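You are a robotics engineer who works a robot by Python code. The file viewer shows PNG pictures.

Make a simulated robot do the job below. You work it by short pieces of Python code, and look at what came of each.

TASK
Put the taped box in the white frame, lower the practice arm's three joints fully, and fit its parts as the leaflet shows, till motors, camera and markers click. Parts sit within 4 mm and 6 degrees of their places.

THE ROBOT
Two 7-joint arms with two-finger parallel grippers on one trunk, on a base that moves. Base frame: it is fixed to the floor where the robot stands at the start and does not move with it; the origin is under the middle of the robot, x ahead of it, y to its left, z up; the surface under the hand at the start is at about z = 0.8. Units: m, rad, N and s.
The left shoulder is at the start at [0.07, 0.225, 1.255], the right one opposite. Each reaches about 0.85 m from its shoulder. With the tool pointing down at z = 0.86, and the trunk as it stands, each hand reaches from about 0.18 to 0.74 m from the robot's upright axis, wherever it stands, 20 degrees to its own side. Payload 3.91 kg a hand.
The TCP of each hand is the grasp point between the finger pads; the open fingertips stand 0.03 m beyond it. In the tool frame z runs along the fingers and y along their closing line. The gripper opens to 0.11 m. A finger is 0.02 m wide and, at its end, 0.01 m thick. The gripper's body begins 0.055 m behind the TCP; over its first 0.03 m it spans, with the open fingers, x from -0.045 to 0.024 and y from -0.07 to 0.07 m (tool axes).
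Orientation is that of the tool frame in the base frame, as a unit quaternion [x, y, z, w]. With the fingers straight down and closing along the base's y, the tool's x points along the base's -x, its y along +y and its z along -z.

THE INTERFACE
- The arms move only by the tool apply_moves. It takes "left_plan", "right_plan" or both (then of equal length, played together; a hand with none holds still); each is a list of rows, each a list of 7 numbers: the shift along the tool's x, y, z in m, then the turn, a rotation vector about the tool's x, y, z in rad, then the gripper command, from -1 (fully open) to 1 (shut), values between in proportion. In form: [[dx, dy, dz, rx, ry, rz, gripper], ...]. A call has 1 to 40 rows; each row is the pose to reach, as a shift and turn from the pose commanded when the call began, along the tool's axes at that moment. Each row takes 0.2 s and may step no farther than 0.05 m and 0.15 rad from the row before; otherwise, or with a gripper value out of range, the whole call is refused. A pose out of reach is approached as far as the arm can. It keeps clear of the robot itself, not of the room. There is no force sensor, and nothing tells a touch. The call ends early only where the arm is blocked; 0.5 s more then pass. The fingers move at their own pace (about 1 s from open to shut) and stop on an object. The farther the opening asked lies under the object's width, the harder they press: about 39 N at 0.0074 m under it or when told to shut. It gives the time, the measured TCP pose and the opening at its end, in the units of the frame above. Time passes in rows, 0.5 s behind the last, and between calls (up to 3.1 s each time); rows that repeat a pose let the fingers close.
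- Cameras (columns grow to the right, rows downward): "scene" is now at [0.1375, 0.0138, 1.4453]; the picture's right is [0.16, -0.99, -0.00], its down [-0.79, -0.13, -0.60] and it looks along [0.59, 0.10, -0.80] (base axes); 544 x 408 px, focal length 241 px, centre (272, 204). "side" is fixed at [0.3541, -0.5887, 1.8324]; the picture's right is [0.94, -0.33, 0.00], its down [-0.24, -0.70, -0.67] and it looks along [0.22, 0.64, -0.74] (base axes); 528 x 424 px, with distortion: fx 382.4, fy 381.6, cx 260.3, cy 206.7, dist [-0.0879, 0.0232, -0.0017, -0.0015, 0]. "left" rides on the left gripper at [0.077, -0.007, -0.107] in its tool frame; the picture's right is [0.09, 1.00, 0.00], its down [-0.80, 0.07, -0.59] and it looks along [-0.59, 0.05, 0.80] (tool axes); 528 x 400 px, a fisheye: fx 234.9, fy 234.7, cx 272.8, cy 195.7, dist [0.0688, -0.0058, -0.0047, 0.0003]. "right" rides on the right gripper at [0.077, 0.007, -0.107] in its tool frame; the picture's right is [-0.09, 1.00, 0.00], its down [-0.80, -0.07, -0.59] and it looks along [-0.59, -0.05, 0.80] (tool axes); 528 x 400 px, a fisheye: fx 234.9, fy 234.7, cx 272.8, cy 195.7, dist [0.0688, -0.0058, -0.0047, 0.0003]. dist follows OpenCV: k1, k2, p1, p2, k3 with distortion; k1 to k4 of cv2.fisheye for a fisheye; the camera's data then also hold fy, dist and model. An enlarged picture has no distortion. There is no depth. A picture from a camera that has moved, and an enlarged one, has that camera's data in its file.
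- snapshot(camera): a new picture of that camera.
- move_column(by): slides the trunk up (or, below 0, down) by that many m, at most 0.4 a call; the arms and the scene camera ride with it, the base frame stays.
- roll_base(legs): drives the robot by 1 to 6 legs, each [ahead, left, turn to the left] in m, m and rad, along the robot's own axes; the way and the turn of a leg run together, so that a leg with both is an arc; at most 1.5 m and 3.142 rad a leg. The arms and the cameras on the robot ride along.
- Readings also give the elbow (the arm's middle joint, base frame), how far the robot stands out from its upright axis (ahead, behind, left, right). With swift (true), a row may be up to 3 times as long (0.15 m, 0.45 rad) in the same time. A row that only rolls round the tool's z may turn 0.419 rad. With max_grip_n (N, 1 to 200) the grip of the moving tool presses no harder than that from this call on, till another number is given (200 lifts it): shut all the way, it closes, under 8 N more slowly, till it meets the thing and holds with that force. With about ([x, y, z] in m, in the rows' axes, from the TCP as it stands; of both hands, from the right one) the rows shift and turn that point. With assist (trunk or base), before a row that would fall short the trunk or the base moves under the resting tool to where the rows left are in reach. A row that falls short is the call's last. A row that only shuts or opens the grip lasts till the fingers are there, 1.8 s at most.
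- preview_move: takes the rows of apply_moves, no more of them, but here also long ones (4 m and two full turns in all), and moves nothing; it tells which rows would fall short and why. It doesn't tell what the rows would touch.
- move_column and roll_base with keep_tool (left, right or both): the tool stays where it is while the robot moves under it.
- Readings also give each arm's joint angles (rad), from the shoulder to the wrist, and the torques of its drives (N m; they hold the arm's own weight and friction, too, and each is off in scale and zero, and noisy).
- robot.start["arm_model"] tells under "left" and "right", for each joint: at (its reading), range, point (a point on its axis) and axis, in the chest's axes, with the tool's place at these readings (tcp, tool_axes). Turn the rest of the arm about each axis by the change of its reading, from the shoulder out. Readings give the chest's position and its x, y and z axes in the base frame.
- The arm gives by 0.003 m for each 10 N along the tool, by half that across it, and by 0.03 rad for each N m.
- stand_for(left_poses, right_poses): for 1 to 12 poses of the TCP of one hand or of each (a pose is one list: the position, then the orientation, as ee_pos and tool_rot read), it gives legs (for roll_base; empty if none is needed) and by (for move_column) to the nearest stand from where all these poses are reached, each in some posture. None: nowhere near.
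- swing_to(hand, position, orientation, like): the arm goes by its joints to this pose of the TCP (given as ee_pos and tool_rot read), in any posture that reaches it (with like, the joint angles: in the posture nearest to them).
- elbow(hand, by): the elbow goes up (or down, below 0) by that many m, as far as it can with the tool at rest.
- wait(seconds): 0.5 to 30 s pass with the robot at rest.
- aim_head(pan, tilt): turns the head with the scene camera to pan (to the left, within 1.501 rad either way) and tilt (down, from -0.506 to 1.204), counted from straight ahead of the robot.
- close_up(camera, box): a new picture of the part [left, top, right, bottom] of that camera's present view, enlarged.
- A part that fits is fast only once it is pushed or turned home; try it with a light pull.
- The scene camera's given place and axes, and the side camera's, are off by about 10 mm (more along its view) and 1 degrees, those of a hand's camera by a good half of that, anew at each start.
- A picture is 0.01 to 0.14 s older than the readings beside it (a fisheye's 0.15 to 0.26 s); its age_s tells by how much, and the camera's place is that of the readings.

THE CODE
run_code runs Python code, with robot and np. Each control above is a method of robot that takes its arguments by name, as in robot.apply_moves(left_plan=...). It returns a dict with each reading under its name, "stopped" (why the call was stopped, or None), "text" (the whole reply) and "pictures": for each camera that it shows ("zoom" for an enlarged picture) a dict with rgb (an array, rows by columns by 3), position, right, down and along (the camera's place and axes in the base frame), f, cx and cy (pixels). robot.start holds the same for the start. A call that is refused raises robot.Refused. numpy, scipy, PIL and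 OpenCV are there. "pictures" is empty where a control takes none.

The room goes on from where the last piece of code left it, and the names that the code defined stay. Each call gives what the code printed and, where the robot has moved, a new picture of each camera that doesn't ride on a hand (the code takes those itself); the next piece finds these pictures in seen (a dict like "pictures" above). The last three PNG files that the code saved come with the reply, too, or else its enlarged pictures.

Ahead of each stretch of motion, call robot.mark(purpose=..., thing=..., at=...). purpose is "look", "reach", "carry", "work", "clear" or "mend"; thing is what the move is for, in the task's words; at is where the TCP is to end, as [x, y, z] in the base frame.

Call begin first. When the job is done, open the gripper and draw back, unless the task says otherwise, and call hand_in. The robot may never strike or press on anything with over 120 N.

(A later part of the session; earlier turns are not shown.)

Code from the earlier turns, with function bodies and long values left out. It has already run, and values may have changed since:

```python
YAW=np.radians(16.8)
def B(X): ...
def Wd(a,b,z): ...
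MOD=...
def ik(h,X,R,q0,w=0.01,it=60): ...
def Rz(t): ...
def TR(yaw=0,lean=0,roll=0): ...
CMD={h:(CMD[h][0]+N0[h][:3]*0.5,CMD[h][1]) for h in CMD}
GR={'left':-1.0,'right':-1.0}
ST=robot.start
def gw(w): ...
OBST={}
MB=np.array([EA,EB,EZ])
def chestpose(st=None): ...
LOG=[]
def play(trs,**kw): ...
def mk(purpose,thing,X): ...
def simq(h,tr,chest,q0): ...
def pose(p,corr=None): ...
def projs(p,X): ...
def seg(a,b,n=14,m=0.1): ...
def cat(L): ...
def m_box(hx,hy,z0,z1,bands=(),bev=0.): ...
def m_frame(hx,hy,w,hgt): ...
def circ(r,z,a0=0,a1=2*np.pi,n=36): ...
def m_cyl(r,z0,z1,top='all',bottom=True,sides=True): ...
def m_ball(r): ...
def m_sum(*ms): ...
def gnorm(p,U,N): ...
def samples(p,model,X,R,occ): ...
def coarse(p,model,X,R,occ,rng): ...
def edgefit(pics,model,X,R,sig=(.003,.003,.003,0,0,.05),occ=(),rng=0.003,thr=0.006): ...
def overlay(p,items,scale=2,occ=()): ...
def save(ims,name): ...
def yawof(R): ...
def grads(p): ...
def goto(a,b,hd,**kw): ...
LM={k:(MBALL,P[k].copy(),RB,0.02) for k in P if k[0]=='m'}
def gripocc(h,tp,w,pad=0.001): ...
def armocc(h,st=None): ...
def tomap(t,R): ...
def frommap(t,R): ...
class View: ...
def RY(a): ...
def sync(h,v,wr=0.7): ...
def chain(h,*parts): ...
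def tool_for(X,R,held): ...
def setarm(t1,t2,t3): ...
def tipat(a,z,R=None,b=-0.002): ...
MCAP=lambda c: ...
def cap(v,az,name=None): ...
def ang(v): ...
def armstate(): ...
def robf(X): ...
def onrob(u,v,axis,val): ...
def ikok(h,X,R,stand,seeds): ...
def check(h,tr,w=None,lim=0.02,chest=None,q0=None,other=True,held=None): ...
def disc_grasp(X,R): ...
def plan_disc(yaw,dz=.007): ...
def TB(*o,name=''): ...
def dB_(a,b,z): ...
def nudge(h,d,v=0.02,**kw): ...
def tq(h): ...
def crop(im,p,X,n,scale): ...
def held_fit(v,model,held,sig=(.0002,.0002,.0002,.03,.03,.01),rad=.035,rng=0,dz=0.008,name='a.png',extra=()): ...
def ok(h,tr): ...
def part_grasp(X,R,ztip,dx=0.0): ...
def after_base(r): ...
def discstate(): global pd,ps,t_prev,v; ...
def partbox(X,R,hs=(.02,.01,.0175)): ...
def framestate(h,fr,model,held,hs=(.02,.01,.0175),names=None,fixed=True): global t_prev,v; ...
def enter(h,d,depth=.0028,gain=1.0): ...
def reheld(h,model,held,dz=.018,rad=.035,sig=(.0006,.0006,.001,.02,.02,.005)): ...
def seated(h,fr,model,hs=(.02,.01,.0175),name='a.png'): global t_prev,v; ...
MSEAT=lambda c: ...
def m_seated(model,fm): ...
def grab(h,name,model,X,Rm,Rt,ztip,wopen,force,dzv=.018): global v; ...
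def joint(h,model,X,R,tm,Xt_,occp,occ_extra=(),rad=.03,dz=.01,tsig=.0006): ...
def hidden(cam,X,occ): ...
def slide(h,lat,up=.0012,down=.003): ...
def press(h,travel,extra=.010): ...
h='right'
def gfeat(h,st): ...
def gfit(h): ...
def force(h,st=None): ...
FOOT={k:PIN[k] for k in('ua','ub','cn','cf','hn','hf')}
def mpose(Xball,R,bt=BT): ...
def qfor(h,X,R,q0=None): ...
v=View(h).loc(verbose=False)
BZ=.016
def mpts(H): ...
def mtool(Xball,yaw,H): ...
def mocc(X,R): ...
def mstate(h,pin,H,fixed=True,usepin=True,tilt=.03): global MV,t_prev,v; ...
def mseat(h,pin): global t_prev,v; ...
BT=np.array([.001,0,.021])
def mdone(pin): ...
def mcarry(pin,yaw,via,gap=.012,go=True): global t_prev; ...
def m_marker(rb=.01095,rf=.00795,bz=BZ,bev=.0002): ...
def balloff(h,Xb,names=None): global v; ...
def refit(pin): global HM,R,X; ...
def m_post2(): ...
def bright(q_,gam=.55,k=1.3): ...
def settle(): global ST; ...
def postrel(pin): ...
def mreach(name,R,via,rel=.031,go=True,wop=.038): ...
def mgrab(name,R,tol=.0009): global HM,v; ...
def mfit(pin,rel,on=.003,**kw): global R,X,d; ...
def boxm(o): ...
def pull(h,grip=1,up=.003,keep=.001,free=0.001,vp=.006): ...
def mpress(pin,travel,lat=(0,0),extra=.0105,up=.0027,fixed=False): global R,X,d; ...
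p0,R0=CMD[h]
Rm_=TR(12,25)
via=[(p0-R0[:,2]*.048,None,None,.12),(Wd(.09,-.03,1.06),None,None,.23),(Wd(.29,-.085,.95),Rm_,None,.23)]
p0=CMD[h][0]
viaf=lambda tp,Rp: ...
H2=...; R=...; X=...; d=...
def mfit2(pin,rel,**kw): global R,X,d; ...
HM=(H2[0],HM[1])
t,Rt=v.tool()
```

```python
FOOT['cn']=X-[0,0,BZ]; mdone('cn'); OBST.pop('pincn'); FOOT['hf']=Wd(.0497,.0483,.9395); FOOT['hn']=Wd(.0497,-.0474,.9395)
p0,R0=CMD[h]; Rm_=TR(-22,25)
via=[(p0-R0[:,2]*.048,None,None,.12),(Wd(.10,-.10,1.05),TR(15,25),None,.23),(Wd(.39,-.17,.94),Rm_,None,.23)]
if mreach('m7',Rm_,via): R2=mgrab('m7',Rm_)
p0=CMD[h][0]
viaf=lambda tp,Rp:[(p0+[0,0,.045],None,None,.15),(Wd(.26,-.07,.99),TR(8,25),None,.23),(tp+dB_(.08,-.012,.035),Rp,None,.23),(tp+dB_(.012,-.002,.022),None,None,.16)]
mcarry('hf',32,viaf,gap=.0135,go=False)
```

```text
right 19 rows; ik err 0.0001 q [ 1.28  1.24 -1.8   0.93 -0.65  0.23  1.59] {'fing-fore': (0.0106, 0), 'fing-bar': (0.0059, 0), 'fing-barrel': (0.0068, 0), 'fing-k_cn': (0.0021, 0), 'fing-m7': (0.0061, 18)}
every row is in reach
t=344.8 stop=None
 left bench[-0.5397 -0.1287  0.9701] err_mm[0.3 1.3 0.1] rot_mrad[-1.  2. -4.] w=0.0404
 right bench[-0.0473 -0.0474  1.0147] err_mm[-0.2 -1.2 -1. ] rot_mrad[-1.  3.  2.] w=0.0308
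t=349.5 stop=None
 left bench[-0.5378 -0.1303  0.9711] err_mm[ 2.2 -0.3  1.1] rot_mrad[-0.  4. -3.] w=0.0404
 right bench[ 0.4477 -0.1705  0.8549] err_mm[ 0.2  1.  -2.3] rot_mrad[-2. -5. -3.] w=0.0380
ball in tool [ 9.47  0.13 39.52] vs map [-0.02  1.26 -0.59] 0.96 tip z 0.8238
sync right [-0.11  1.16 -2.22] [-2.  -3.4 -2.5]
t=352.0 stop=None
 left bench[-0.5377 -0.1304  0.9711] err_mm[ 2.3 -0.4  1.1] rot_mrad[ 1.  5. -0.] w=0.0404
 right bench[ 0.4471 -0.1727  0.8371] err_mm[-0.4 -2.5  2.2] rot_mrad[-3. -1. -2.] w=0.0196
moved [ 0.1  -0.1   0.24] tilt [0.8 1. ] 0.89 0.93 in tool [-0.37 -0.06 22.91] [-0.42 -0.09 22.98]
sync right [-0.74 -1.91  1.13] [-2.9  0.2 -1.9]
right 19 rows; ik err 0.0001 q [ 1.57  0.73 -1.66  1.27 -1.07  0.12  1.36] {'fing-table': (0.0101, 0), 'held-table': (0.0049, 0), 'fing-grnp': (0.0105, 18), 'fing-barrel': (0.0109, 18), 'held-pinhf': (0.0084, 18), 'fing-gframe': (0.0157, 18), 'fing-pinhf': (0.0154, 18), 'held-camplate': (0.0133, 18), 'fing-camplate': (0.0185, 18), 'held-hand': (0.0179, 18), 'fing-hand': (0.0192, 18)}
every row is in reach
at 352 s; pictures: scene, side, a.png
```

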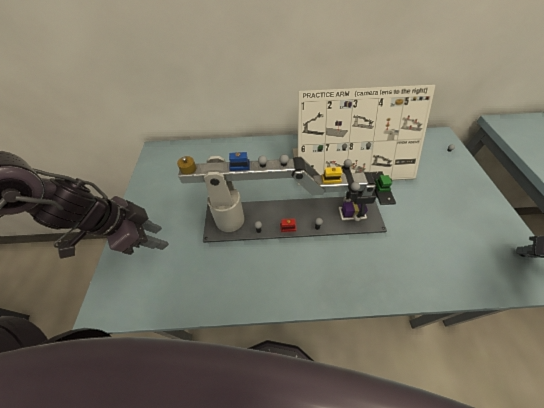

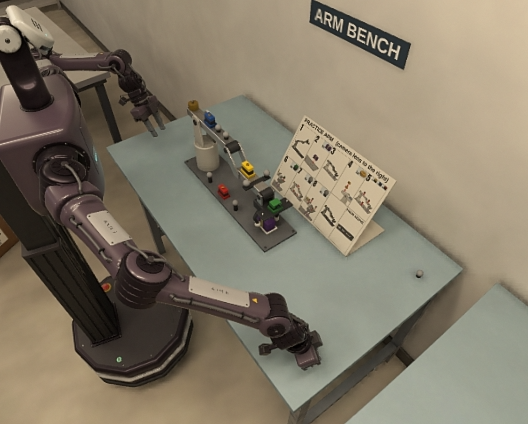

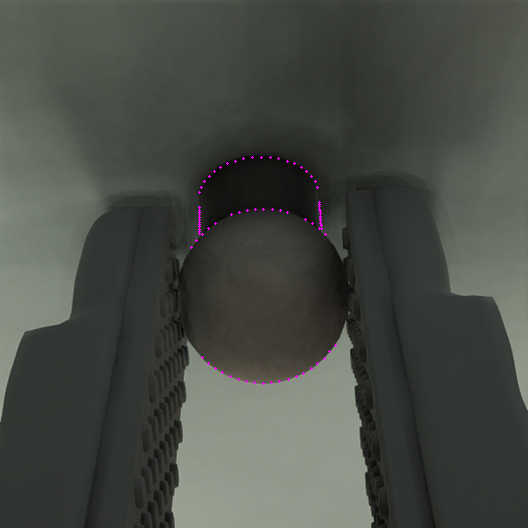

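```python
if mcarry('hf',32,viaf,gap=.0135): settle(); X,R,d=mstate(h,'hf',HM); H2=refit('hf')
```

```text
right 19 rows; ik err 0.0001 q [ 1.57  0.73 -1.66  1.27 -1.07  0.12  1.36] {'fing-table': (0.0101, 0), 'held-table': (0.0049, 0), 'fing-grnp': (0.0105, 18), 'fing-barrel': (0.0109, 18), 'held-pinhf': (0.0084, 18), 'fing-gframe': (0.0157, 18), 'fing-pinhf': (0.0154, 18), 'held-camplate': (0.0133, 18), 'fing-camplate': (0.0185, 18), 'held-hand': (0.0179, 18), 'fing-hand': (0.0192, 18)}
every row is in reach
t=356.8 stop=None
 left bench[-0.5386 -0.1306  0.9703] err_mm[ 1.4 -0.6  0.3] rot_mrad[-1.  4. -1.] w=0.0404
 right bench[0.0554 0.0403 0.9889] err_mm[ 0.5  0.4 -0.7] rot_mrad[-2. -4. -4.] w=0.0195
right loc [ 1.12  0.36 -0.11] [-2.8  0.5  0.3] {'hn': 0.13, 'redp': 0.17, 'yelp': 0.14, 'grnp': 0.09, 'k_ua': 0.12, 'k_p1': 0.23, 'k_p2': 0.02, 'k_ub': 0.1, 'k_cn': 0.03}
moved [ 1.   -0.42 -0.68] tool-cmd [ 1.  -0.4 -0.7] F [-0.8 -0.6 -0.3]
slip [-0.06  0.    0.07] tilt [-0.7  1.2] 0.99 pin seen-map [-0.51  0.45  0.03] 1.0 31
HAND foot-pinbase(map) [ 1.3  -1.18 13.57]  ball [ 1.1  -0.85 13.57]
refit in tool [-0.3   0.01 22.67] ball-seat [ 1.11 -0.7  12.95] [-0.4  0.4] 0.99
at 357 s; pictures: scene, side, a.png, b.png
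```

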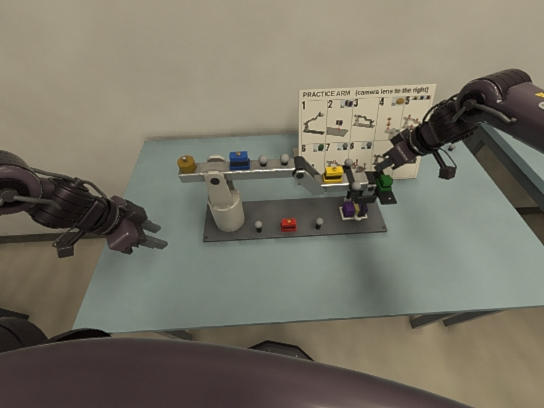

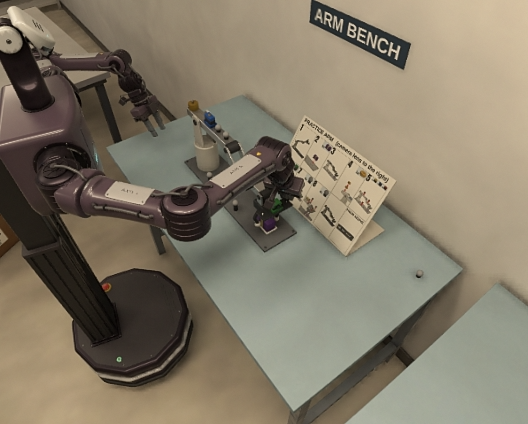

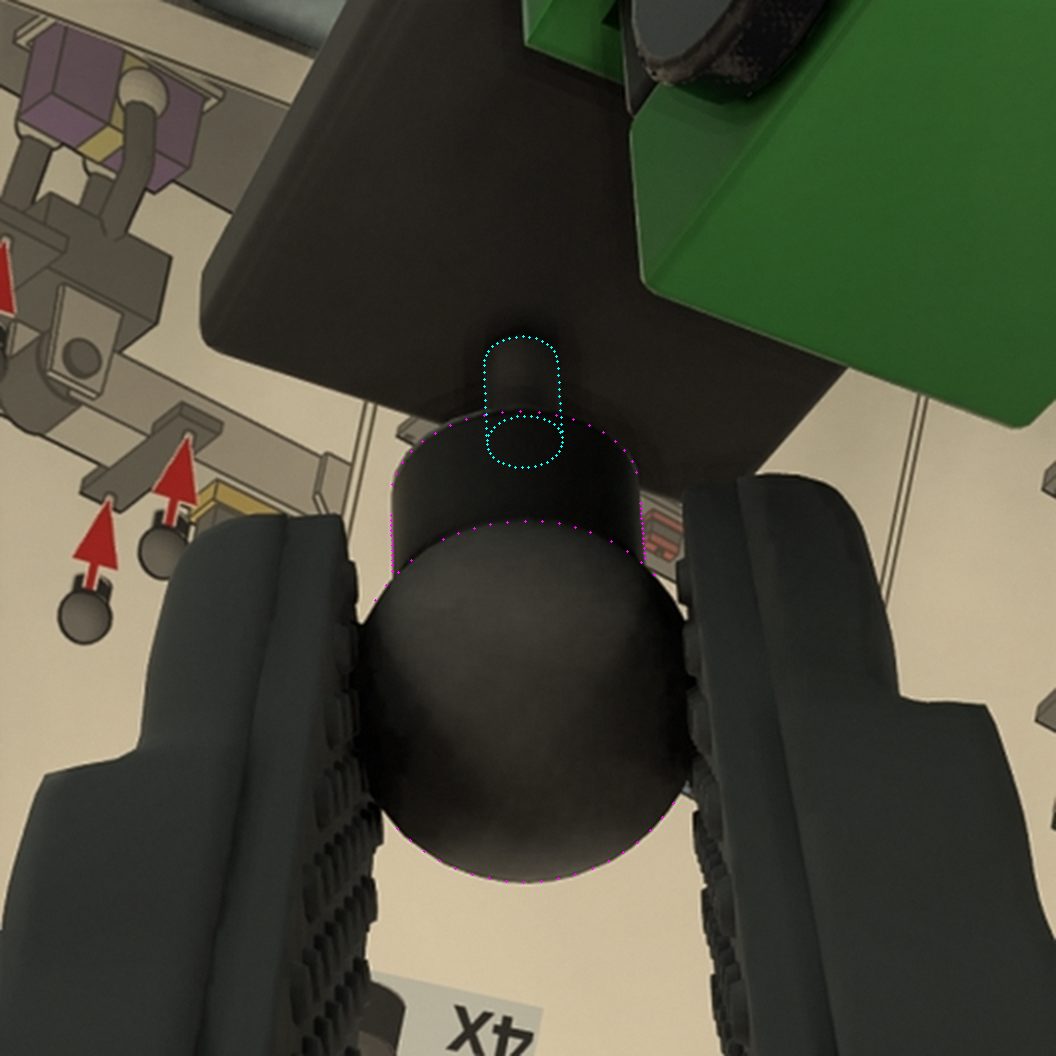

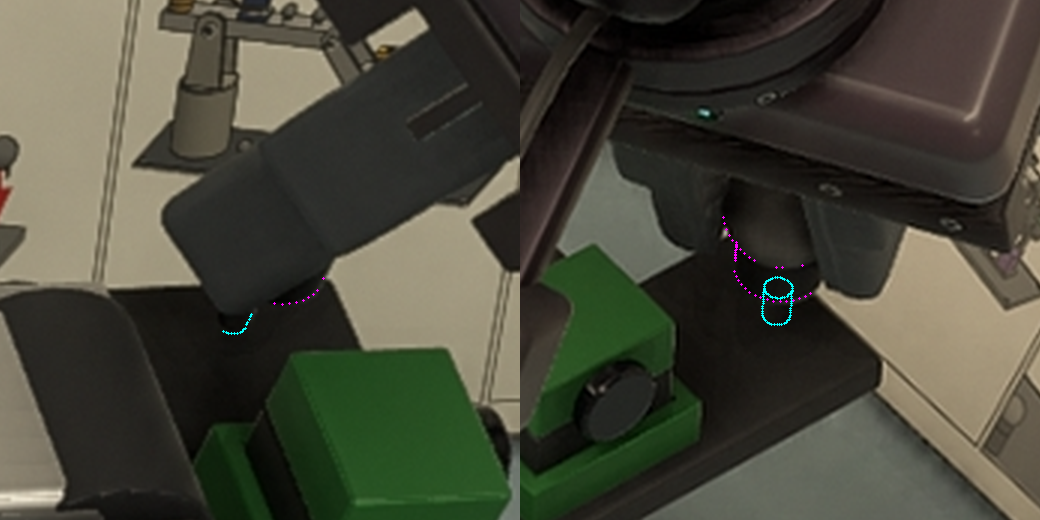

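```python
print('clock',ST['clock'],'grip',ST['right_grip_width'],'cmd',B(CMD['right'][0]),'landmarks',list(LM))
X,R,d=mstate(h,'hf',HM,fixed=False); H2=refit('hf')
```

```text
clock 357.3 grip 0.0195 cmd [0.0549 0.0398 0.9896] landmarks ['m8', 'D1p', 'hn', 'hf', 'redp', 'bluep', 'yelp', 'grnp', 'k_ua', 'k_p1', 'k_p2', 'k_ub', 'k_cf', 'k_cn']
right loc [ 1.12  0.37 -0.11] [-2.8  0.5  0.4] {'hn': 0.13, 'redp': 0.18, 'yelp': 0.13, 'grnp': 0.09, 'k_ua': 0.13, 'k_p1': 0.24, 'k_p2': 0.02, 'k_ub': 0.11, 'k_cn': 0.03}
moved [-0.01  0.01 -0.  ] tool-cmd [ 1.  -0.4 -0.7] F [-0.8 -0.6 -0.3]
slip [-0.06  0.01  0.07] tilt [-0.7  1.2] 0.99 pin seen-map [-0.52  0.47  0.03] 1.0 31
HAND foot-pinbase(map) [ 1.29 -1.17 13.57]  ball [ 1.09 -0.84 13.56]
refit in tool [-0.3   0.   22.66] ball-seat [ 1.11 -0.69 12.95] [-0.3  0.4] 0.99
at 357 s; pictures: a.png
```

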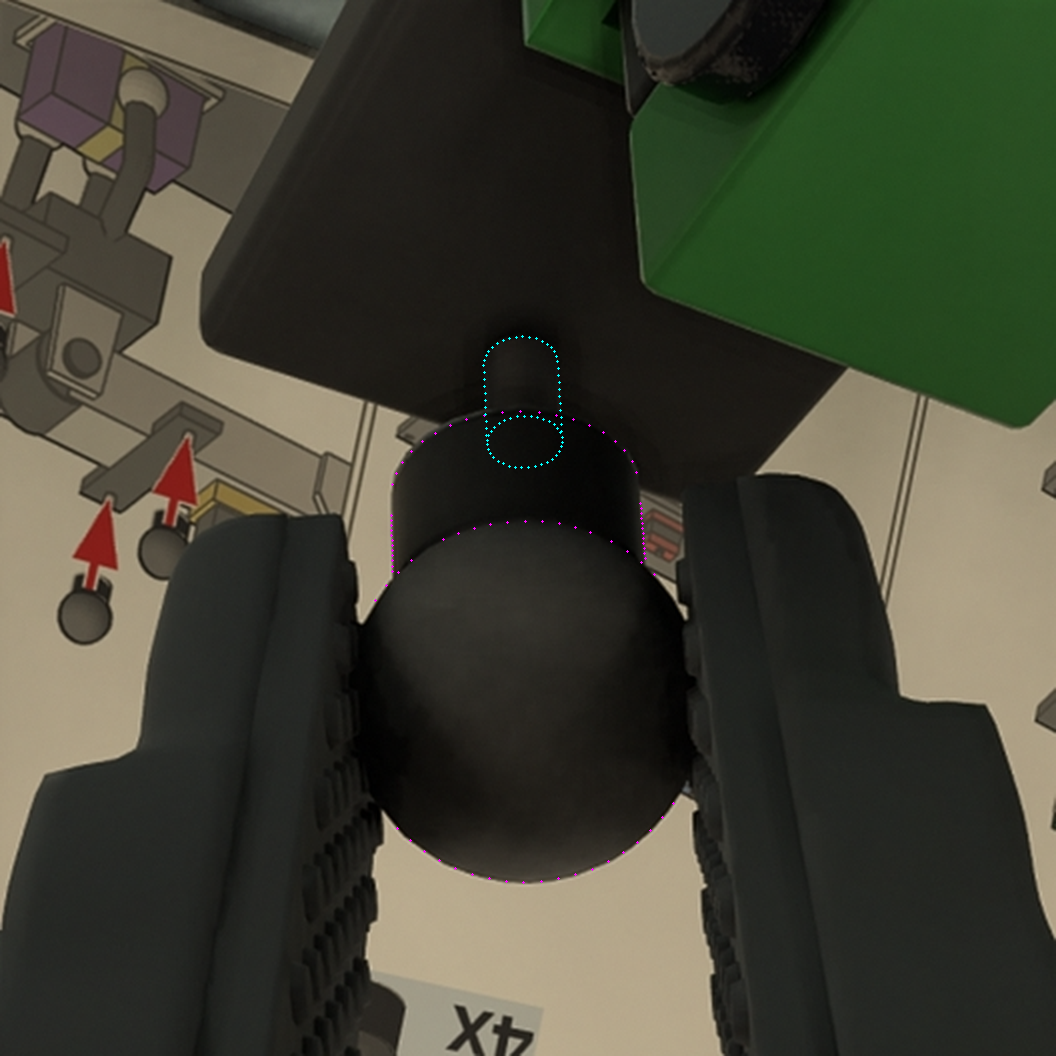

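```python
HM=(H2[0],HM[1]); t,Rt=v.tool(); MV['X']=t+Rt@HM[0]; FOOT['hf']=Wd(.0496,.0481,.9395)
mk('carry','marker',CMD[h][0]+dB_(-.0012,.0005,-.0129))
mfit2('hf',(.0012,-.0005,.0129))
```

```text
t=358.4 stop=None
 left bench[-0.5386 -0.1306  0.9703] err_mm[ 1.4 -0.6  0.3] rot_mrad[-1.  4. -1.] w=0.0404
 right bench[0.0535 0.0399 0.9855] err_mm[-0.3 -0.4 -0. ] rot_mrad[-2. -4. -4.] w=0.0195
right loc [0.62 0.27 0.07] [-1.7  0.9  1.6] {'hn': 0.12, 'redp': 0.19, 'yelp': 0.15, 'grnp': 0.06, 'k_ua': 0.12, 'k_p1': 0.26, 'k_p2': 0.03, 'k_ub': 0.09, 'k_cn': 0.04}
moved [-2.31  0.14 -3.55] tool-cmd [-0.1 -0.8 -0.1] F [ 0.  -0.1 -0.3]
slip [ 0.01  0.01 -0.04] tilt [-0.5  0.8] 0.94 pin seen-map [0. 0. 0.] 0 0
HAND foot-pinbase(map) [-0.96 -1.1  10.1 ]  ball [-1.11 -0.87 10.09]
rel now [-1.09 -0.35  9.3 ]
t=360.5 stop=None
 left bench[-0.5387 -0.1304  0.97  ] err_mm[ 1.3 -0.4 -0. ] rot_mrad[-1.  4. -1.] w=0.0404
 right bench[0.0554 0.0403 0.9807] err_mm[ 0.7 -0.4 -0. ] rot_mrad[-0. -2. -3.] w=0.0195
F [ 1.6 -0.9  0.6]
t=362.4 stop=None
 left bench[-0.5392 -0.1289  0.9716] err_mm[0.8 1.1 1.6] rot_mrad[ 1.  3. -3.] w=0.0404
 right bench[0.055  0.041  0.9769] err_mm[ 0.7 -0.2 11.2] rot_mrad[10.  3. -1.] w=0.0195
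right loc [ 0.25 -0.7  -0.32] [-1.6 -0.3  1.1] {'hn': 0.04, 'redp': 0.16, 'yelp': 0.04, 'grnp': 0.14, 'k_p1': 0.13, 'k_p2': 0.09, 'k_cn': 0.09}
moved [ 1.11  0.56 -9.85] tool-cmd [ 0.4 -1.1  9.8] F [ -0.1   6.  -19.7]
slip [-0.04  0.07 -0.07] tilt [ 0.1 -1.5] 0.97 pin seen-map [0. 0. 0.] 0 0
HAND foot-pinbase(map) [-0.24  0.43  0.37]  ball [-0.21  0.01  0.36]
dz -0.38 free 0.8
t=363.2 stop=None
 left bench[-0.5397 -0.1291  0.9721] err_mm[0.3 0.9 2.1] rot_mrad[-1.  4. -1.] w=0.0404
 right bench[0.055  0.0411 0.977 ] err_mm[0.4 0.6 3.1] rot_mrad[ 4.  2. -0.] w=0.0195
t=365.3 stop=None
 left bench[-0.5399 -0.129   0.972 ] err_mm[0.1 1.  2. ] rot_mrad[-1.  4. -1.] w=0.0404
 right bench[0.055  0.0412 0.9769] err_mm[ 0.5  0.7 -0.5] rot_mrad[ 1. -5.  2.] w=0.0208
hand moved [-0.06  0.2   0.07] tool-cmd [ 0.1 -0.3 -1.8] F [ 3.4 -0.4  1.9] w 0.0208
marker moved [-0.03  0.03  0.01] ball-seat [-0.24  0.05  0.37] 0.96 in tool [-0.44  0.04 22.75]
at 366 s; pictures: scene, side, a.png
```

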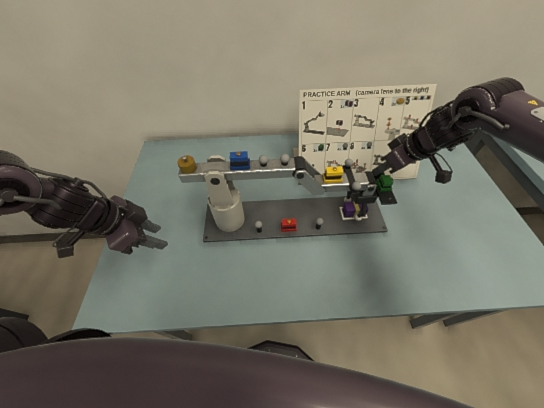

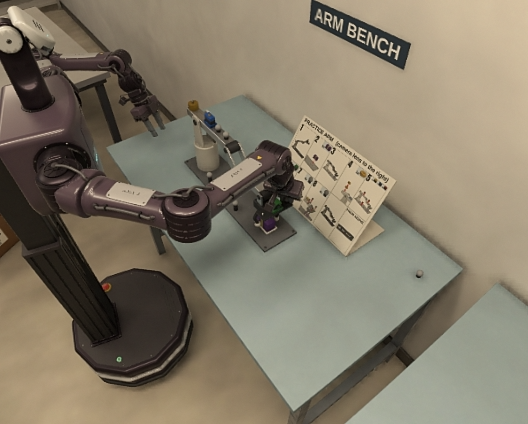

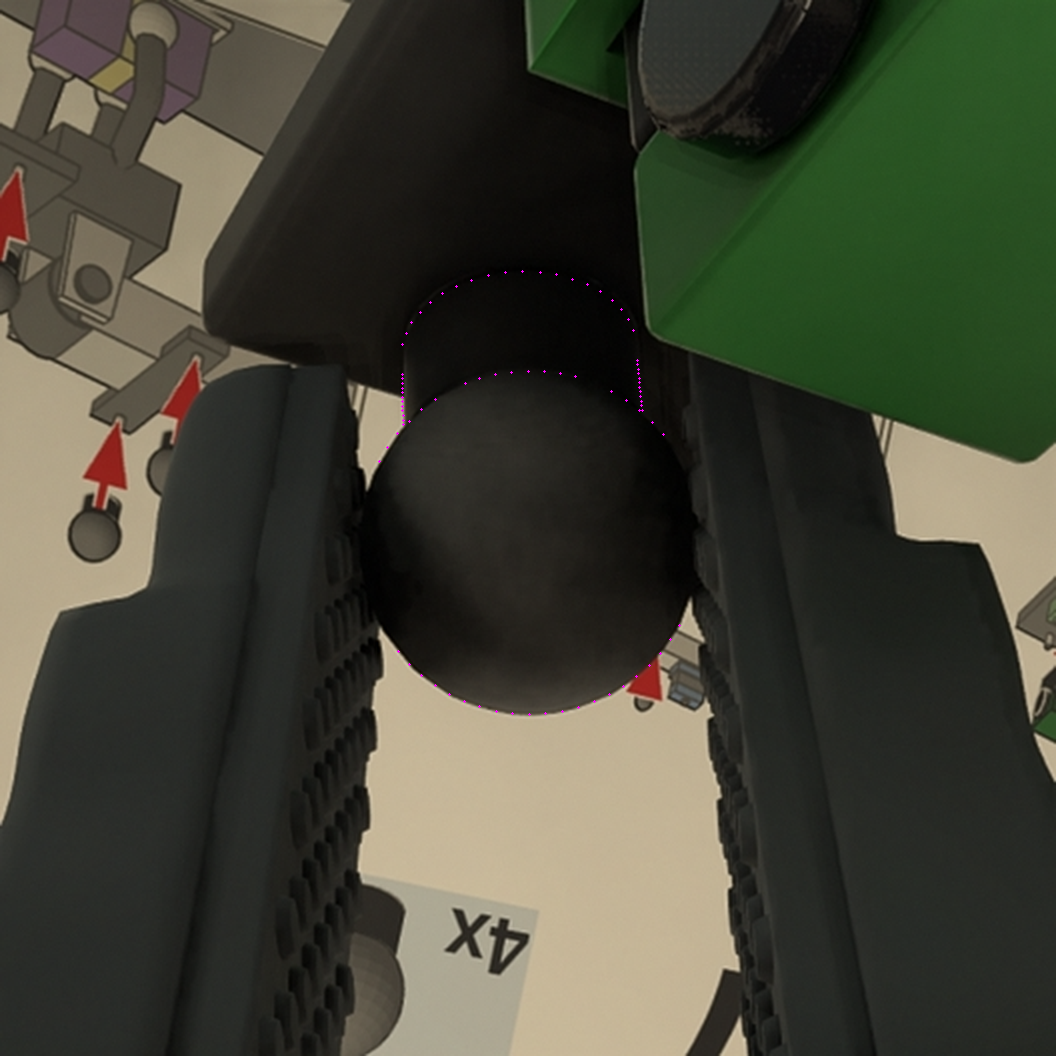

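```python
nudge(h,(-.0003,0,.001),.003); settle(); X,R=mseat(h,'hf')
```

```text
t=367.6 stop=None
 left bench[-0.5394 -0.129   0.9722] err_mm[0.6 1.  2.2] rot_mrad[-1.  4. -1.] w=0.0404
 right bench[0.0555 0.0416 0.9769] err_mm[ 1.3  1.  -1.5] rot_mrad[-4. -0.  4.] w=0.0209
hand moved [0.23 0.03 0.84] tool-cmd [ 0.6 -0.2 -2. ] F [2.3 1.8 3.3] w 0.0209
marker moved [0.01 0.04 0.04] ball-seat [-0.2   0.06  0.41] 0.94 in tool [-0.23  0.06 23.51]
at 368 s; pictures: scene, side, a.png
```

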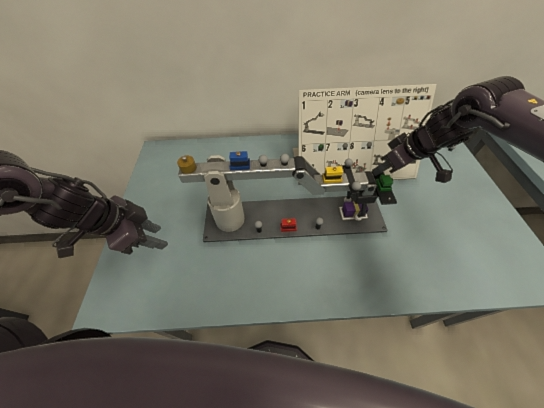

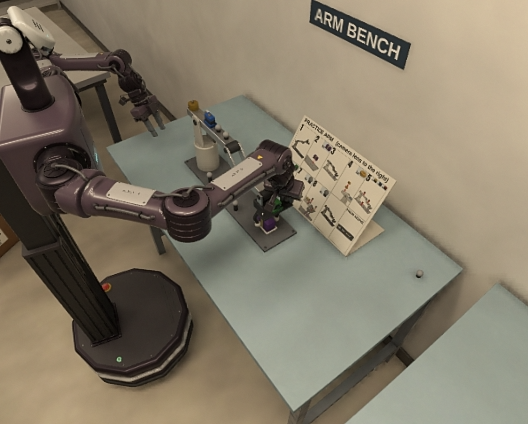

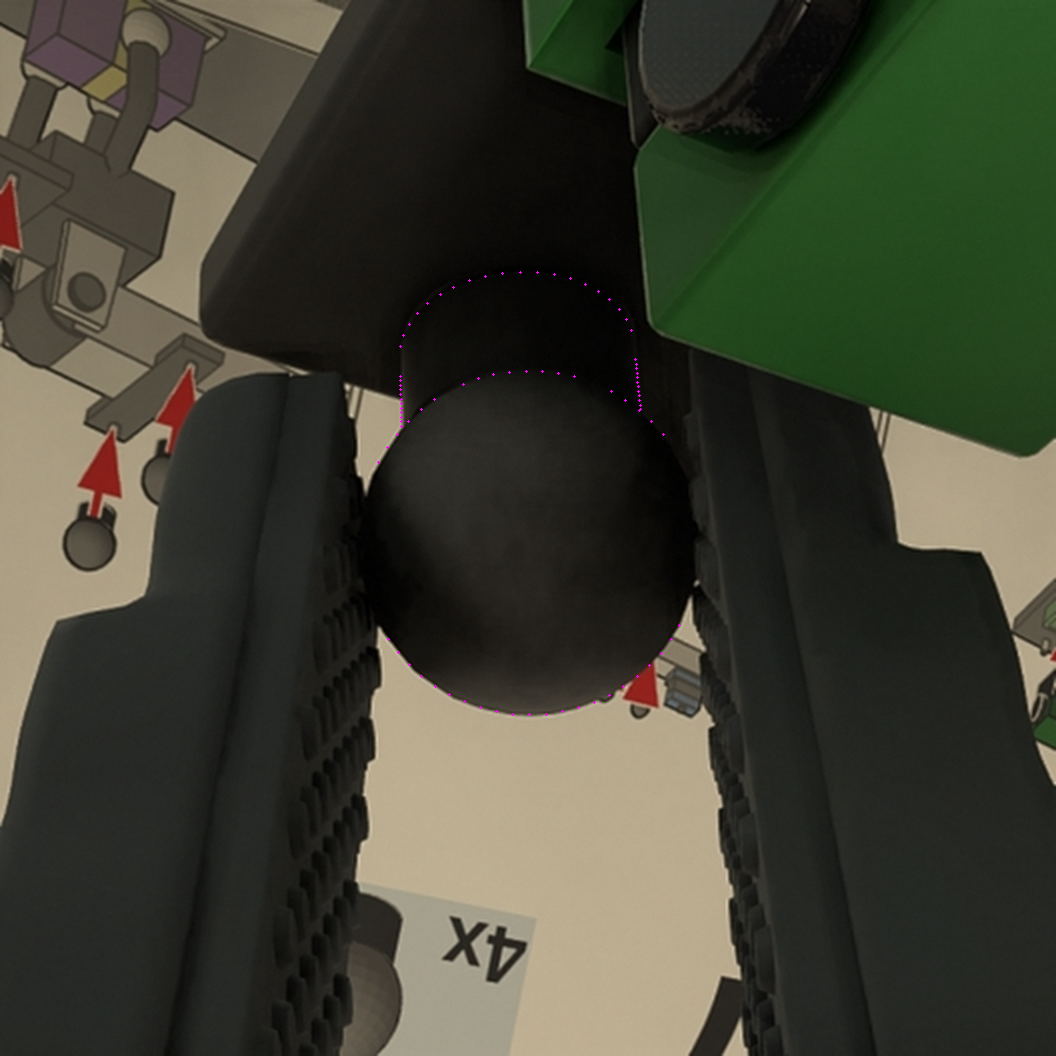

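```python
FOOT['hf']=X-[0,0,BZ]; mdone('hf'); OBST.pop('pinhf')
x,y,th=ST['robot x, y, heading']; A0=np.array([x,y,0]); print(B(A0),np.degrees(th-YAW))
def ride(a,b,hd,s=1.0):
    "rigid motion of the robot after the share s of the leg"
    dth=YAW+np.radians(hd)-th; T_=Wd(a,b,0); d=Rz(-th-dth/2)@(T_-A0)/np.sinc(dth/2/np.pi)
    A=A0+Rz(th+s*dth/2)@d*s*np.sinc(s*dth/2/np.pi); Rr=Rz(s*dth); return Rr,A-Rr@A0
c,Rc=chestpose(); q0=np.array(ST['right_joint angles'])
for stand in[(.13,-.54,15),(.15,-.52,15),(.16,-.51,18),(.18,-.52,20)]:
    Rr,tt=ride(*stand); c2,Rc2=Rr@c+tt,Rr@Rc; out=[]
    for nm,Xb,R in[('m8',LM['m8'][1],TR(-5,28)),('hn',FOOT['hn']+[0,0,BZ],TR(20,28))]:
        Xt=mpose(Xb,R); q=q0
        for k in range(4): q,e=ik('right',Rc2.T@(Xt-c2),Rc2.T@R,q)
        out.append((nm,q.round(2),round(e,4)))
    print(stand,out,'left hand',B(Rr@CMD['left'][0]+tt))
```

```text
[-0.2965 -0.5337  0.    ] -13.018478552136568
(0.13, -0.54, 15) [('m8', array([ 1.23,  0.44, -2.28,  0.14, -0.49,  0.48,  2.27]), 0.0001), ('hn', array([ 1.49,  0.48, -1.6 ,  1.89, -1.4 , -0.57,  2.85]), 0.0001)] left hand [-0.2746 -0.298   0.97  ]
(0.15, -0.52, 15) [('m8', array([ 1.24,  0.66, -1.67,  0.52, -0.72, -0.01,  1.85]), 0.0001), ('hn', array([ 1.49,  0.4 , -1.6 ,  1.89, -1.44, -0.57,  2.95]), 0.0)] left hand [-0.2546 -0.278   0.97  ]
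(0.16, -0.51, 18) [('m8', array([ 1.23,  0.83, -1.66,  0.76, -0.71, -0.09,  1.93]), 0.0), ('hn', array([ 1.48,  0.43, -1.6 ,  1.92, -1.47, -0.58,  3.  ]), 0.0046)] left hand [-0.2567 -0.2895  0.97  ]
(0.18, -0.52, 20) [('m8', array([ 1.23,  0.84, -1.66,  0.75, -0.71, -0.1 ,  1.95]), 0.0), ('hn', array([ 1.48,  0.41, -1.6 ,  1.87, -1.47, -0.58,  3.  ]), 0.003)] left hand [-0.2442 -0.3142  0.97  ]
at 368 s; pictures: none, as the robot has not moved
```

```python
rg=MOD['right'][5]
def margin(q): return float(np.min(np.minimum(q-rg[:,0],rg[:,1]-q)))
for stand in[(.10,-.48,8),(.12,-.49,10),(.10,-.49,13),(.13,-.50,12),(.08,-.47,10)]:
    Rr,tt=ride(*stand); c2,Rc2=Rr@c+tt,Rr@Rc; out=[]
    for nm,Xb,R in[('m8',LM['m8'][1],TR(-5,26)),('hn30',FOOT['hn']+[0,0,BZ],TR(30,26)),('hn42',FOOT['hn']+[0,0,BZ],TR(42,26))]:
        Xt=mpose(Xb,R); q=q0
        for s_ in np.linspace(0,1,8)[1:]:
            p_=(Rr@CMD[h][0]+tt)*(1-s_)+Xt*s_; q,e=ik('right',Rc2.T@(p_-c2),Rc2.T@R,q)
        out.append((nm,q[[3,4,6]].round(2).tolist(),round(margin(q),2),round(e,4)))
    print(stand,out,'left',B(Rr@CMD['left'][0]+tt)[:2])
for yw in(30,36,42,50):
    R=TR(yw,26); Xt=mpose(FOOT['hn']+[0,0,BZ],R); q,e=qfor('right',Xt,R); print(yw,end=' '); check('right',[(Xt+[0,0,.012],R,gw(.031)),(Xt,R,gw(.031))],q0=q,lim=.009)
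```

```text
(0.1, -0.48, 8) [('m8', [0.53, -0.75, 1.82], 0.5, 0.0), ('hn30', [2.05, -1.35, 2.72], 0.11, 0.0), ('hn42', [2.07, -1.23, 2.41], 0.24, 0.0)] left [-0.2721 -0.1905]
(0.12, -0.49, 10) [('m8', [0.55, -0.75, 1.84], 0.51, 0.0), ('hn30', [1.99, -1.36, 2.72], 0.11, 0.0), ('hn42', [2.02, -1.23, 2.42], 0.23, 0.0)] left [-0.262  -0.2136]
(0.1, -0.49, 13) [('m8', [0.62, -0.73, 1.85], 0.59, 0.0), ('hn30', [2.09, -1.36, 2.74], 0.11, 0.0), ('hn42', [2.11, -1.23, 2.43], 0.24, 0.0)] left [-0.2959 -0.234 ]
(0.13, -0.5, 12) [('m8', [0.53, -0.75, 1.85], 0.49, 0.0), ('hn30', [1.97, -1.35, 2.72], 0.11, 0.0), ('hn42', [2.0, -1.23, 2.42], 0.23, 0.0)] left [-0.2614 -0.2371]
(0.08, -0.47, 10) [('m8', [0.68, -0.73, 1.83], 0.64, 0.0), ('hn30', [2.16, -1.37, 2.76], 0.1, 0.0), ('hn42', [2.17, -1.23, 2.44], 0.23, 0.0)] left [-0.302  -0.1936]
30 right 2 rows; ik err 0.0002 q [ 1.53  1.06 -1.65  1.75 -1.01 -0.01  1.5 ] {'fing-grnp': (0.0075, 1), 'fing-camplate': (0.0038, 1), 'fing-gframe': (0.0045, 1)}
36 right 2 rows; ik err 0.0002 q [ 1.54  1.05 -1.66  1.72 -1.01  0.05  1.38] {'fing-grnp': (0.0059, 0), 'fing-camplate': (0.0038, 1), 'fing-gframe': (0.0036, 1)}
42 right 2 rows; ik err 0.0002 q [ 1.55  1.04 -1.67  1.68 -1.02  0.12  1.27] {'fing-grnp': (0.0047, 1), 'fing-camplate': (0.0038, 1), 'fing-gframe': (0.0033, 1)}
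50 right 2 rows; ik err 0.0002 q [ 1.57  1.01 -1.7   1.62 -1.04  0.2   1.12] {'fing-grnp': (0.0035, 1), 'fing-camplate': (0.0038, 1), 'fing-gframe': (0.0023, 1)}
at 368 s; pictures: none, as the robot has not moved
```

```python
STAND=(.10,-.49,13); Rr,tt=ride(*STAND); Rm_=TR(-5,26)
Xpre=Rr.T@(Wd(.44,.17,.965)-tt); Rpre=Rr.T@Rm_; print('pre',B(Xpre))
p0,R0=CMD[h]
trm=chain(h,gw(.031),[(p0-R0[:,2]*.05,None,None,.12),(Wd(.17,0,1.025),TR(12,25),None,.22),(Xpre,Rpre,gw(.038),.22)])
qe=check(h,trm,w=.031); print(ok(h,trm))
for s_ in np.linspace(0,1,7):
    R_,t_=ride(*STAND,s_); ch=(R_@c+t_,R_@Rc); print(round(s_,2),B(R_@A0+t_)[:2],end=' ')
    check('right',[(R_@Xpre+t_,R_@Rpre,gw(.038))],chest=ch,q0=qe,other=False,lim=.07); print('    ',end=' ')
    check('left',[(R_@CMD['left'][0]+t_,R_@CMD['left'][1],GR['left'])],chest=ch,other=False,lim=.07)
```

```text
pre [ 0.2986 -0.0898  0.965 ]
right 14 rows; ik err 0.0002 q [ 1.51  1.25 -1.65  1.48 -1.03 -0.23  2.07] {'fing-hand': (0.0073, 0), 'fing-camplate': (0.0073, 0), 'fing-grnp': (0.0053, 1), 'fing-barrel': (0.0048, 0), 'fing-gframe': (0.0095, 0), 'fing-k_hf': (0.0015, 0)}
every row is in reach
0.0 [-0.2965 -0.5337] right 1 rows; ik err 0.0001 q [ 1.51  1.25 -1.65  1.48 -1.03 -0.23  2.07] {}
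     left 1 rows; ik err 0.0001 q [ 1.98  1.84 -2.06  2.3  -1.21 -0.01  1.2 ] {}
0.17 [-0.2297 -0.539 ] right 1 rows; ik err 0.0001 q [ 1.51  1.25 -1.65  1.48 -1.03 -0.23  2.07] {}
     left 1 rows; ik err 0.0001 q [ 1.98  1.84 -2.06  2.3  -1.21 -0.01  1.2 ] {}
0.33 [-0.1626 -0.5393] right 1 rows; ik err 0.0001 q [ 1.51  1.25 -1.65  1.48 -1.03 -0.23  2.07] {}
     left 1 rows; ik err 0.0001 q [ 1.98  1.84 -2.06  2.3  -1.21 -0.01  1.2 ] {}
0.5 [-0.0957 -0.5345] right 1 rows; ik err 0.0001 q [ 1.51  1.25 -1.65  1.48 -1.03 -0.23  2.07] {}
     left 1 rows; ik err 0.0001 q [ 1.98  1.84 -2.06  2.3  -1.21 -0.01  1.2 ] {}
0.67 [-0.0294 -0.5246] right 1 rows; ik err 0.0001 q [ 1.51  1.25 -1.65  1.48 -1.03 -0.23  2.07] {}
     left 1 rows; ik err 0.0001 q [ 1.98  1.84 -2.06  2.3  -1.21 -0.01  1.2 ] {}
0.83 [ 0.0359 -0.5098] right 1 rows; ik err 0.0001 q [ 1.51  1.25 -1.65  1.48 -1.03 -0.23  2.07] {}
     left 1 rows; ik err 0.0001 q [ 1.98  1.84 -2.06  2.3  -1.21 -0.01  1.2 ] {}
1.0 [ 0.1  -0.49] right 1 rows; ik err 0.0001 q [ 1.51  1.25 -1.65  1.48 -1.03 -0.23  2.07] {}
     left 1 rows; ik err 0.0001 q [ 1.98  1.84 -2.06  2.3  -1.21 -0.01  1.2 ] {}
at 368 s; pictures: scene, side
```

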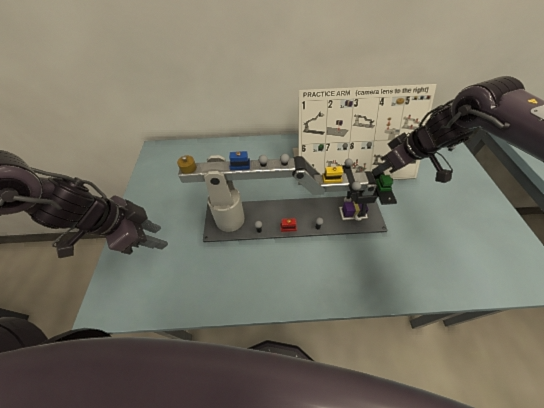

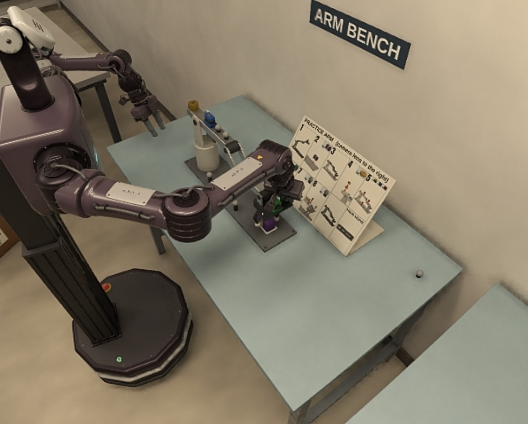

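```python
mk('clear','marker',Xpre); play({h:trm[:1]},max_grip_n=20); r=play({h:trm[1:]})
if not r['stopped']:
    mk('reach','marker',mpose(LM['m8'][1],Rm_)); r=goto(*STAND); LOG.append(r); settle()
    vs=View('scene').loc(); v=View(h).loc()
```

```text
t=369.0 stop=None
 left bench[-0.5392 -0.129   0.9721] err_mm[0.8 1.  2.1] rot_mrad[-1.  4. -1.] w=0.0404
 right bench[0.0569 0.0406 0.9786] err_mm[2.7 0.1 0.2] rot_mrad[ 3. -2.  6.] w=0.0309
t=372.5 stop=None
 left bench[-0.5386 -0.1295  0.9705] err_mm[1.4 0.5 0.5] rot_mrad[ 1.  6. -2.] w=0.0404
 right bench[ 0.2968 -0.0886  0.9686] err_mm[-1.8  1.2  3.6] rot_mrad[-1.  4. -0.] w=0.0381
leg [ 0.0442 -0.3999] 0.45410811709431026
t=375.6 stop=None
 left bench[-0.2931 -0.2321  0.9713] err_mm[ 246.9 -102.1    1.3] rot_mrad[ -1.   7. 454.] w=0.0404
 right bench[0.4387 0.1721 0.968 ] err_mm[140.1 261.9   3. ] rot_mrad[ -2.   4. 459.] w=0.0381
chest [ 0.1053 -0.4886  1.2527] 13.28528484775619
scene loc [ 0.04 -0.19 -0.4 ] [-0.2 -0.2 -0.1] {'m8': 0.14, 'D1p': 0.17, 'hn': 0.5, 'redp': 0.12, 'bluep': 0.07, 'yelp': 0.05, 'grnp': 0.11, 'k_ua': 0.21, 'k_p1': 0.19, 'k_p2': 0.21, 'k_ub': 0.36, 'k_cf': 0.14, 'k_cn': 0.06, 'k_hf': 0.25}
right loc [ 0.59 -0.8  -0.71] [-2.  -0.7 -0.9] {'m8': 0.03}
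at 376 s; pictures: scene, side, 2769_zoom.png, 2770_zoom.png, 2772_zoom.png
```

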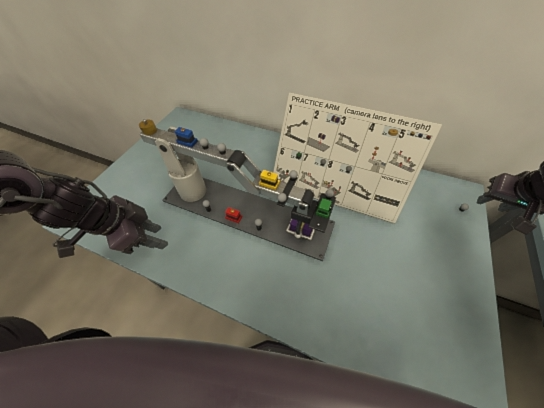

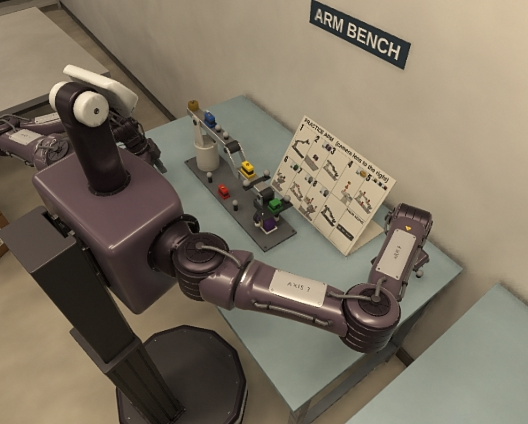

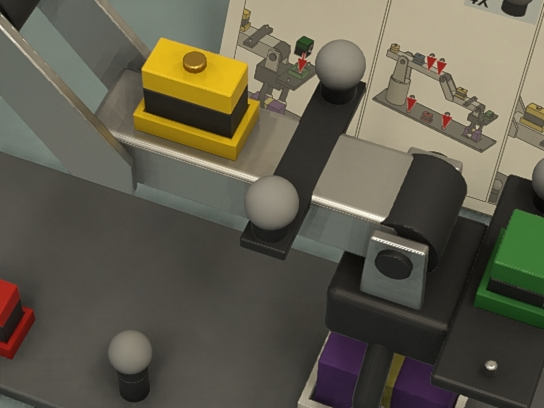

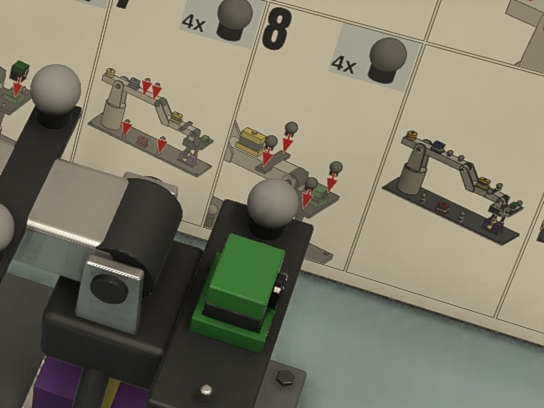

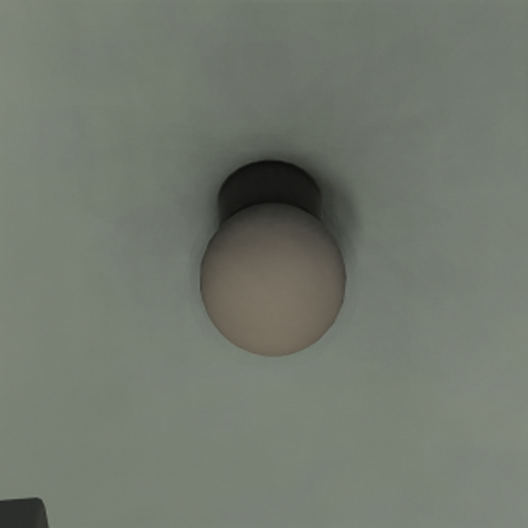

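```python
g=mpose(LM['m8'][1],Rm_,BT)
tr=chain(h,[(g+dB_(-.002,-.012,.06),Rm_,gw(.038),.2),(g+[0,0,.024],None,None,.11)]); check(h,tr,w=.038); t_=ok(h,tr+[(g,Rm_,gw(.031))]); print(t_)
if t_.startswith('every'):
    r=play({h:tr}); settle()
    if not r['stopped']: R2=mgrab('m8',Rm_)
    p0=CMD[h][0]
    viaf=lambda tp,Rp:[(p0+dB_(0,-.008,.05),None,None,.15),(Wd(.39,.05,.97),TR(10,26),None,.23),(tp+dB_(.10,-.025,.035),Rp,None,.23),(tp+dB_(.012,-.006,.02),None,None,.16)]
    mcarry('hn',36,viaf,gap=.0135,go=False)
```

```text
right 7 rows; ik err 0.0001 q [ 1.33  0.81 -1.76  0.72 -0.76  0.02  1.89] {'fing-m8': (0.0086, 6)}
every row is in reach
t=378.1 stop=None
 left bench[-0.2931 -0.2326  0.9705] err_mm[-0.6 -0.1 -1.3] rot_mrad[ 3. -2. -0.] w=0.0404
 right bench[0.4554 0.2655 0.8579] err_mm[ 1.4  0.5 -1.2] rot_mrad[-3.  1.  4.] w=0.0381
ball in tool [ 9.52  1.07 42.68] vs map [-0.76  2.11 -0.24] 1.0 tip z 0.8269
sync right [ 0.3   0.29 -1.  ] [-2.4  2.9  2.8]
t=380.9 stop=None
 left bench[-0.2932 -0.2324  0.9705] err_mm[-0.7  0.  -1.3] rot_mrad[ 2.  1. -2.] w=0.0404
 right bench[0.4533 0.2667 0.8368] err_mm[ 0.1 -0.4  1.7] rot_mrad[-1. -7.  2.] w=0.0192
moved [-0.39  0.02 -0.37] tilt [-0.7  1.5] 0.72 0.84 in tool [ 1.22  0.02 22.53] [ 1.2   0.03 22.57]
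sync right [-0.5  -0.41  0.81] [-2.1 -5.7  2.9]
right 22 rows; ik err 0.0002 q [ 1.54  0.61 -1.6   2.12 -1.33 -0.45  2.63] {'fing-table': (0.0102, 0), 'held-table': (0.0047, 0), 'fing-grnp': (0.0095, 20), 'held-pinhn': (0.0084, 21), 'fing-barrel': (0.0193, 20), 'fing-pinhn': (0.0147, 21), 'held-camplate': (0.0133, 21), 'fing-camplate': (0.0187, 21), 'fing-gframe': (0.0184, 21), 'held-hand': (0.0178, 21)}
every row is in reach
at 381 s; pictures: scene, side, a.png
```

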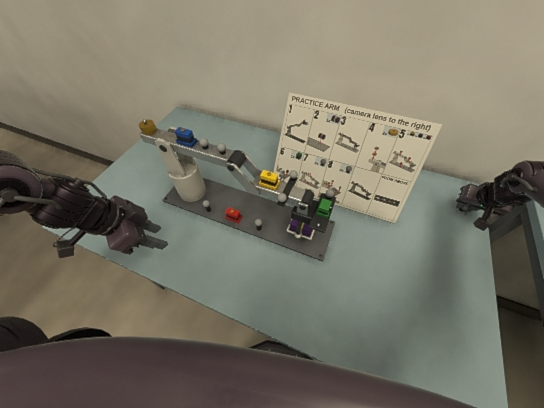

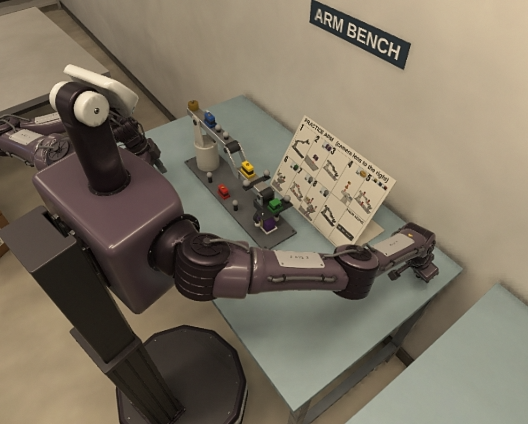

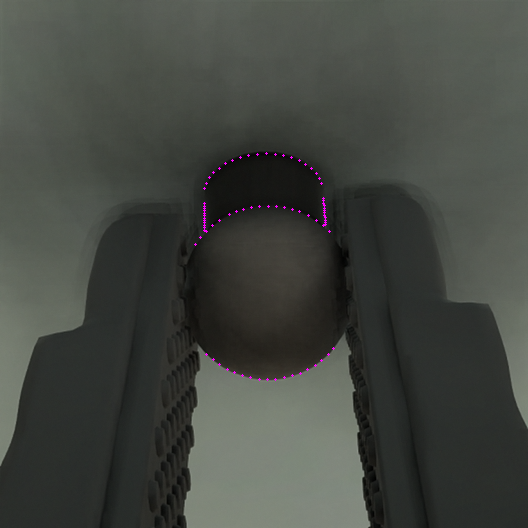

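```python
if mcarry('hn',36,viaf,gap=.0135): settle(); X,R,d=mstate(h,'hn',HM); H2=refit('hn'); print(B(FOOT['hf']),B(LM['hn'][1]),B(FOOT['hn']))
```

```text
right 22 rows; ik err 0.0002 q [ 1.54  0.61 -1.6   2.12 -1.33 -0.45  2.63] {'fing-table': (0.0102, 0), 'held-table': (0.0047, 0), 'fing-grnp': (0.0095, 20), 'held-pinhn': (0.0084, 21), 'fing-barrel': (0.0193, 20), 'fing-pinhn': (0.0147, 21), 'held-camplate': (0.0133, 21), 'fing-camplate': (0.0187, 21), 'fing-gframe': (0.0184, 21), 'held-hand': (0.0178, 21)}
every row is in reach
t=386.4 stop=None
 left bench[-0.2949 -0.2327  0.9705] err_mm[-2.4 -0.3 -1.3] rot_mrad[-0. -3.  1.] w=0.0404
 right bench[ 0.0547 -0.0538  0.9889] err_mm[-0.   0.7 -0.9] rot_mrad[ 3. -1. -3.] w=0.0191
right loc [ 0.9  -0.05 -0.11] [ 0.7 -0.4  1.7] {'redp': 0.12, 'k_p1': 0.13, 'k_p2': 0.04}
moved [ 0.52  0.72 -1.12] tool-cmd [ 0.5  0.7 -1.1] F [-0.1 -0.4 -0.1]
slip [ 0.06 -0.02 -0.02] tilt [-0.9  1.9] 0.96 pin seen-map [-0.49  0.73  0.04] 0.97 39
HAND foot-pinbase(map) [ 1.11  0.1  13.09]  ball [ 0.85  0.63 13.08]
refit in tool [ 1.41  0.   22.31] ball-seat [ 0.74  0.59 12.51] [-0.4  0.9] 0.94
[0.0494 0.0487 0.9392] [ 0.0495 -0.0473  0.9388] [ 0.0497 -0.0474  0.9395]
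at 387 s; pictures: scene, side, a.png, b.png
```

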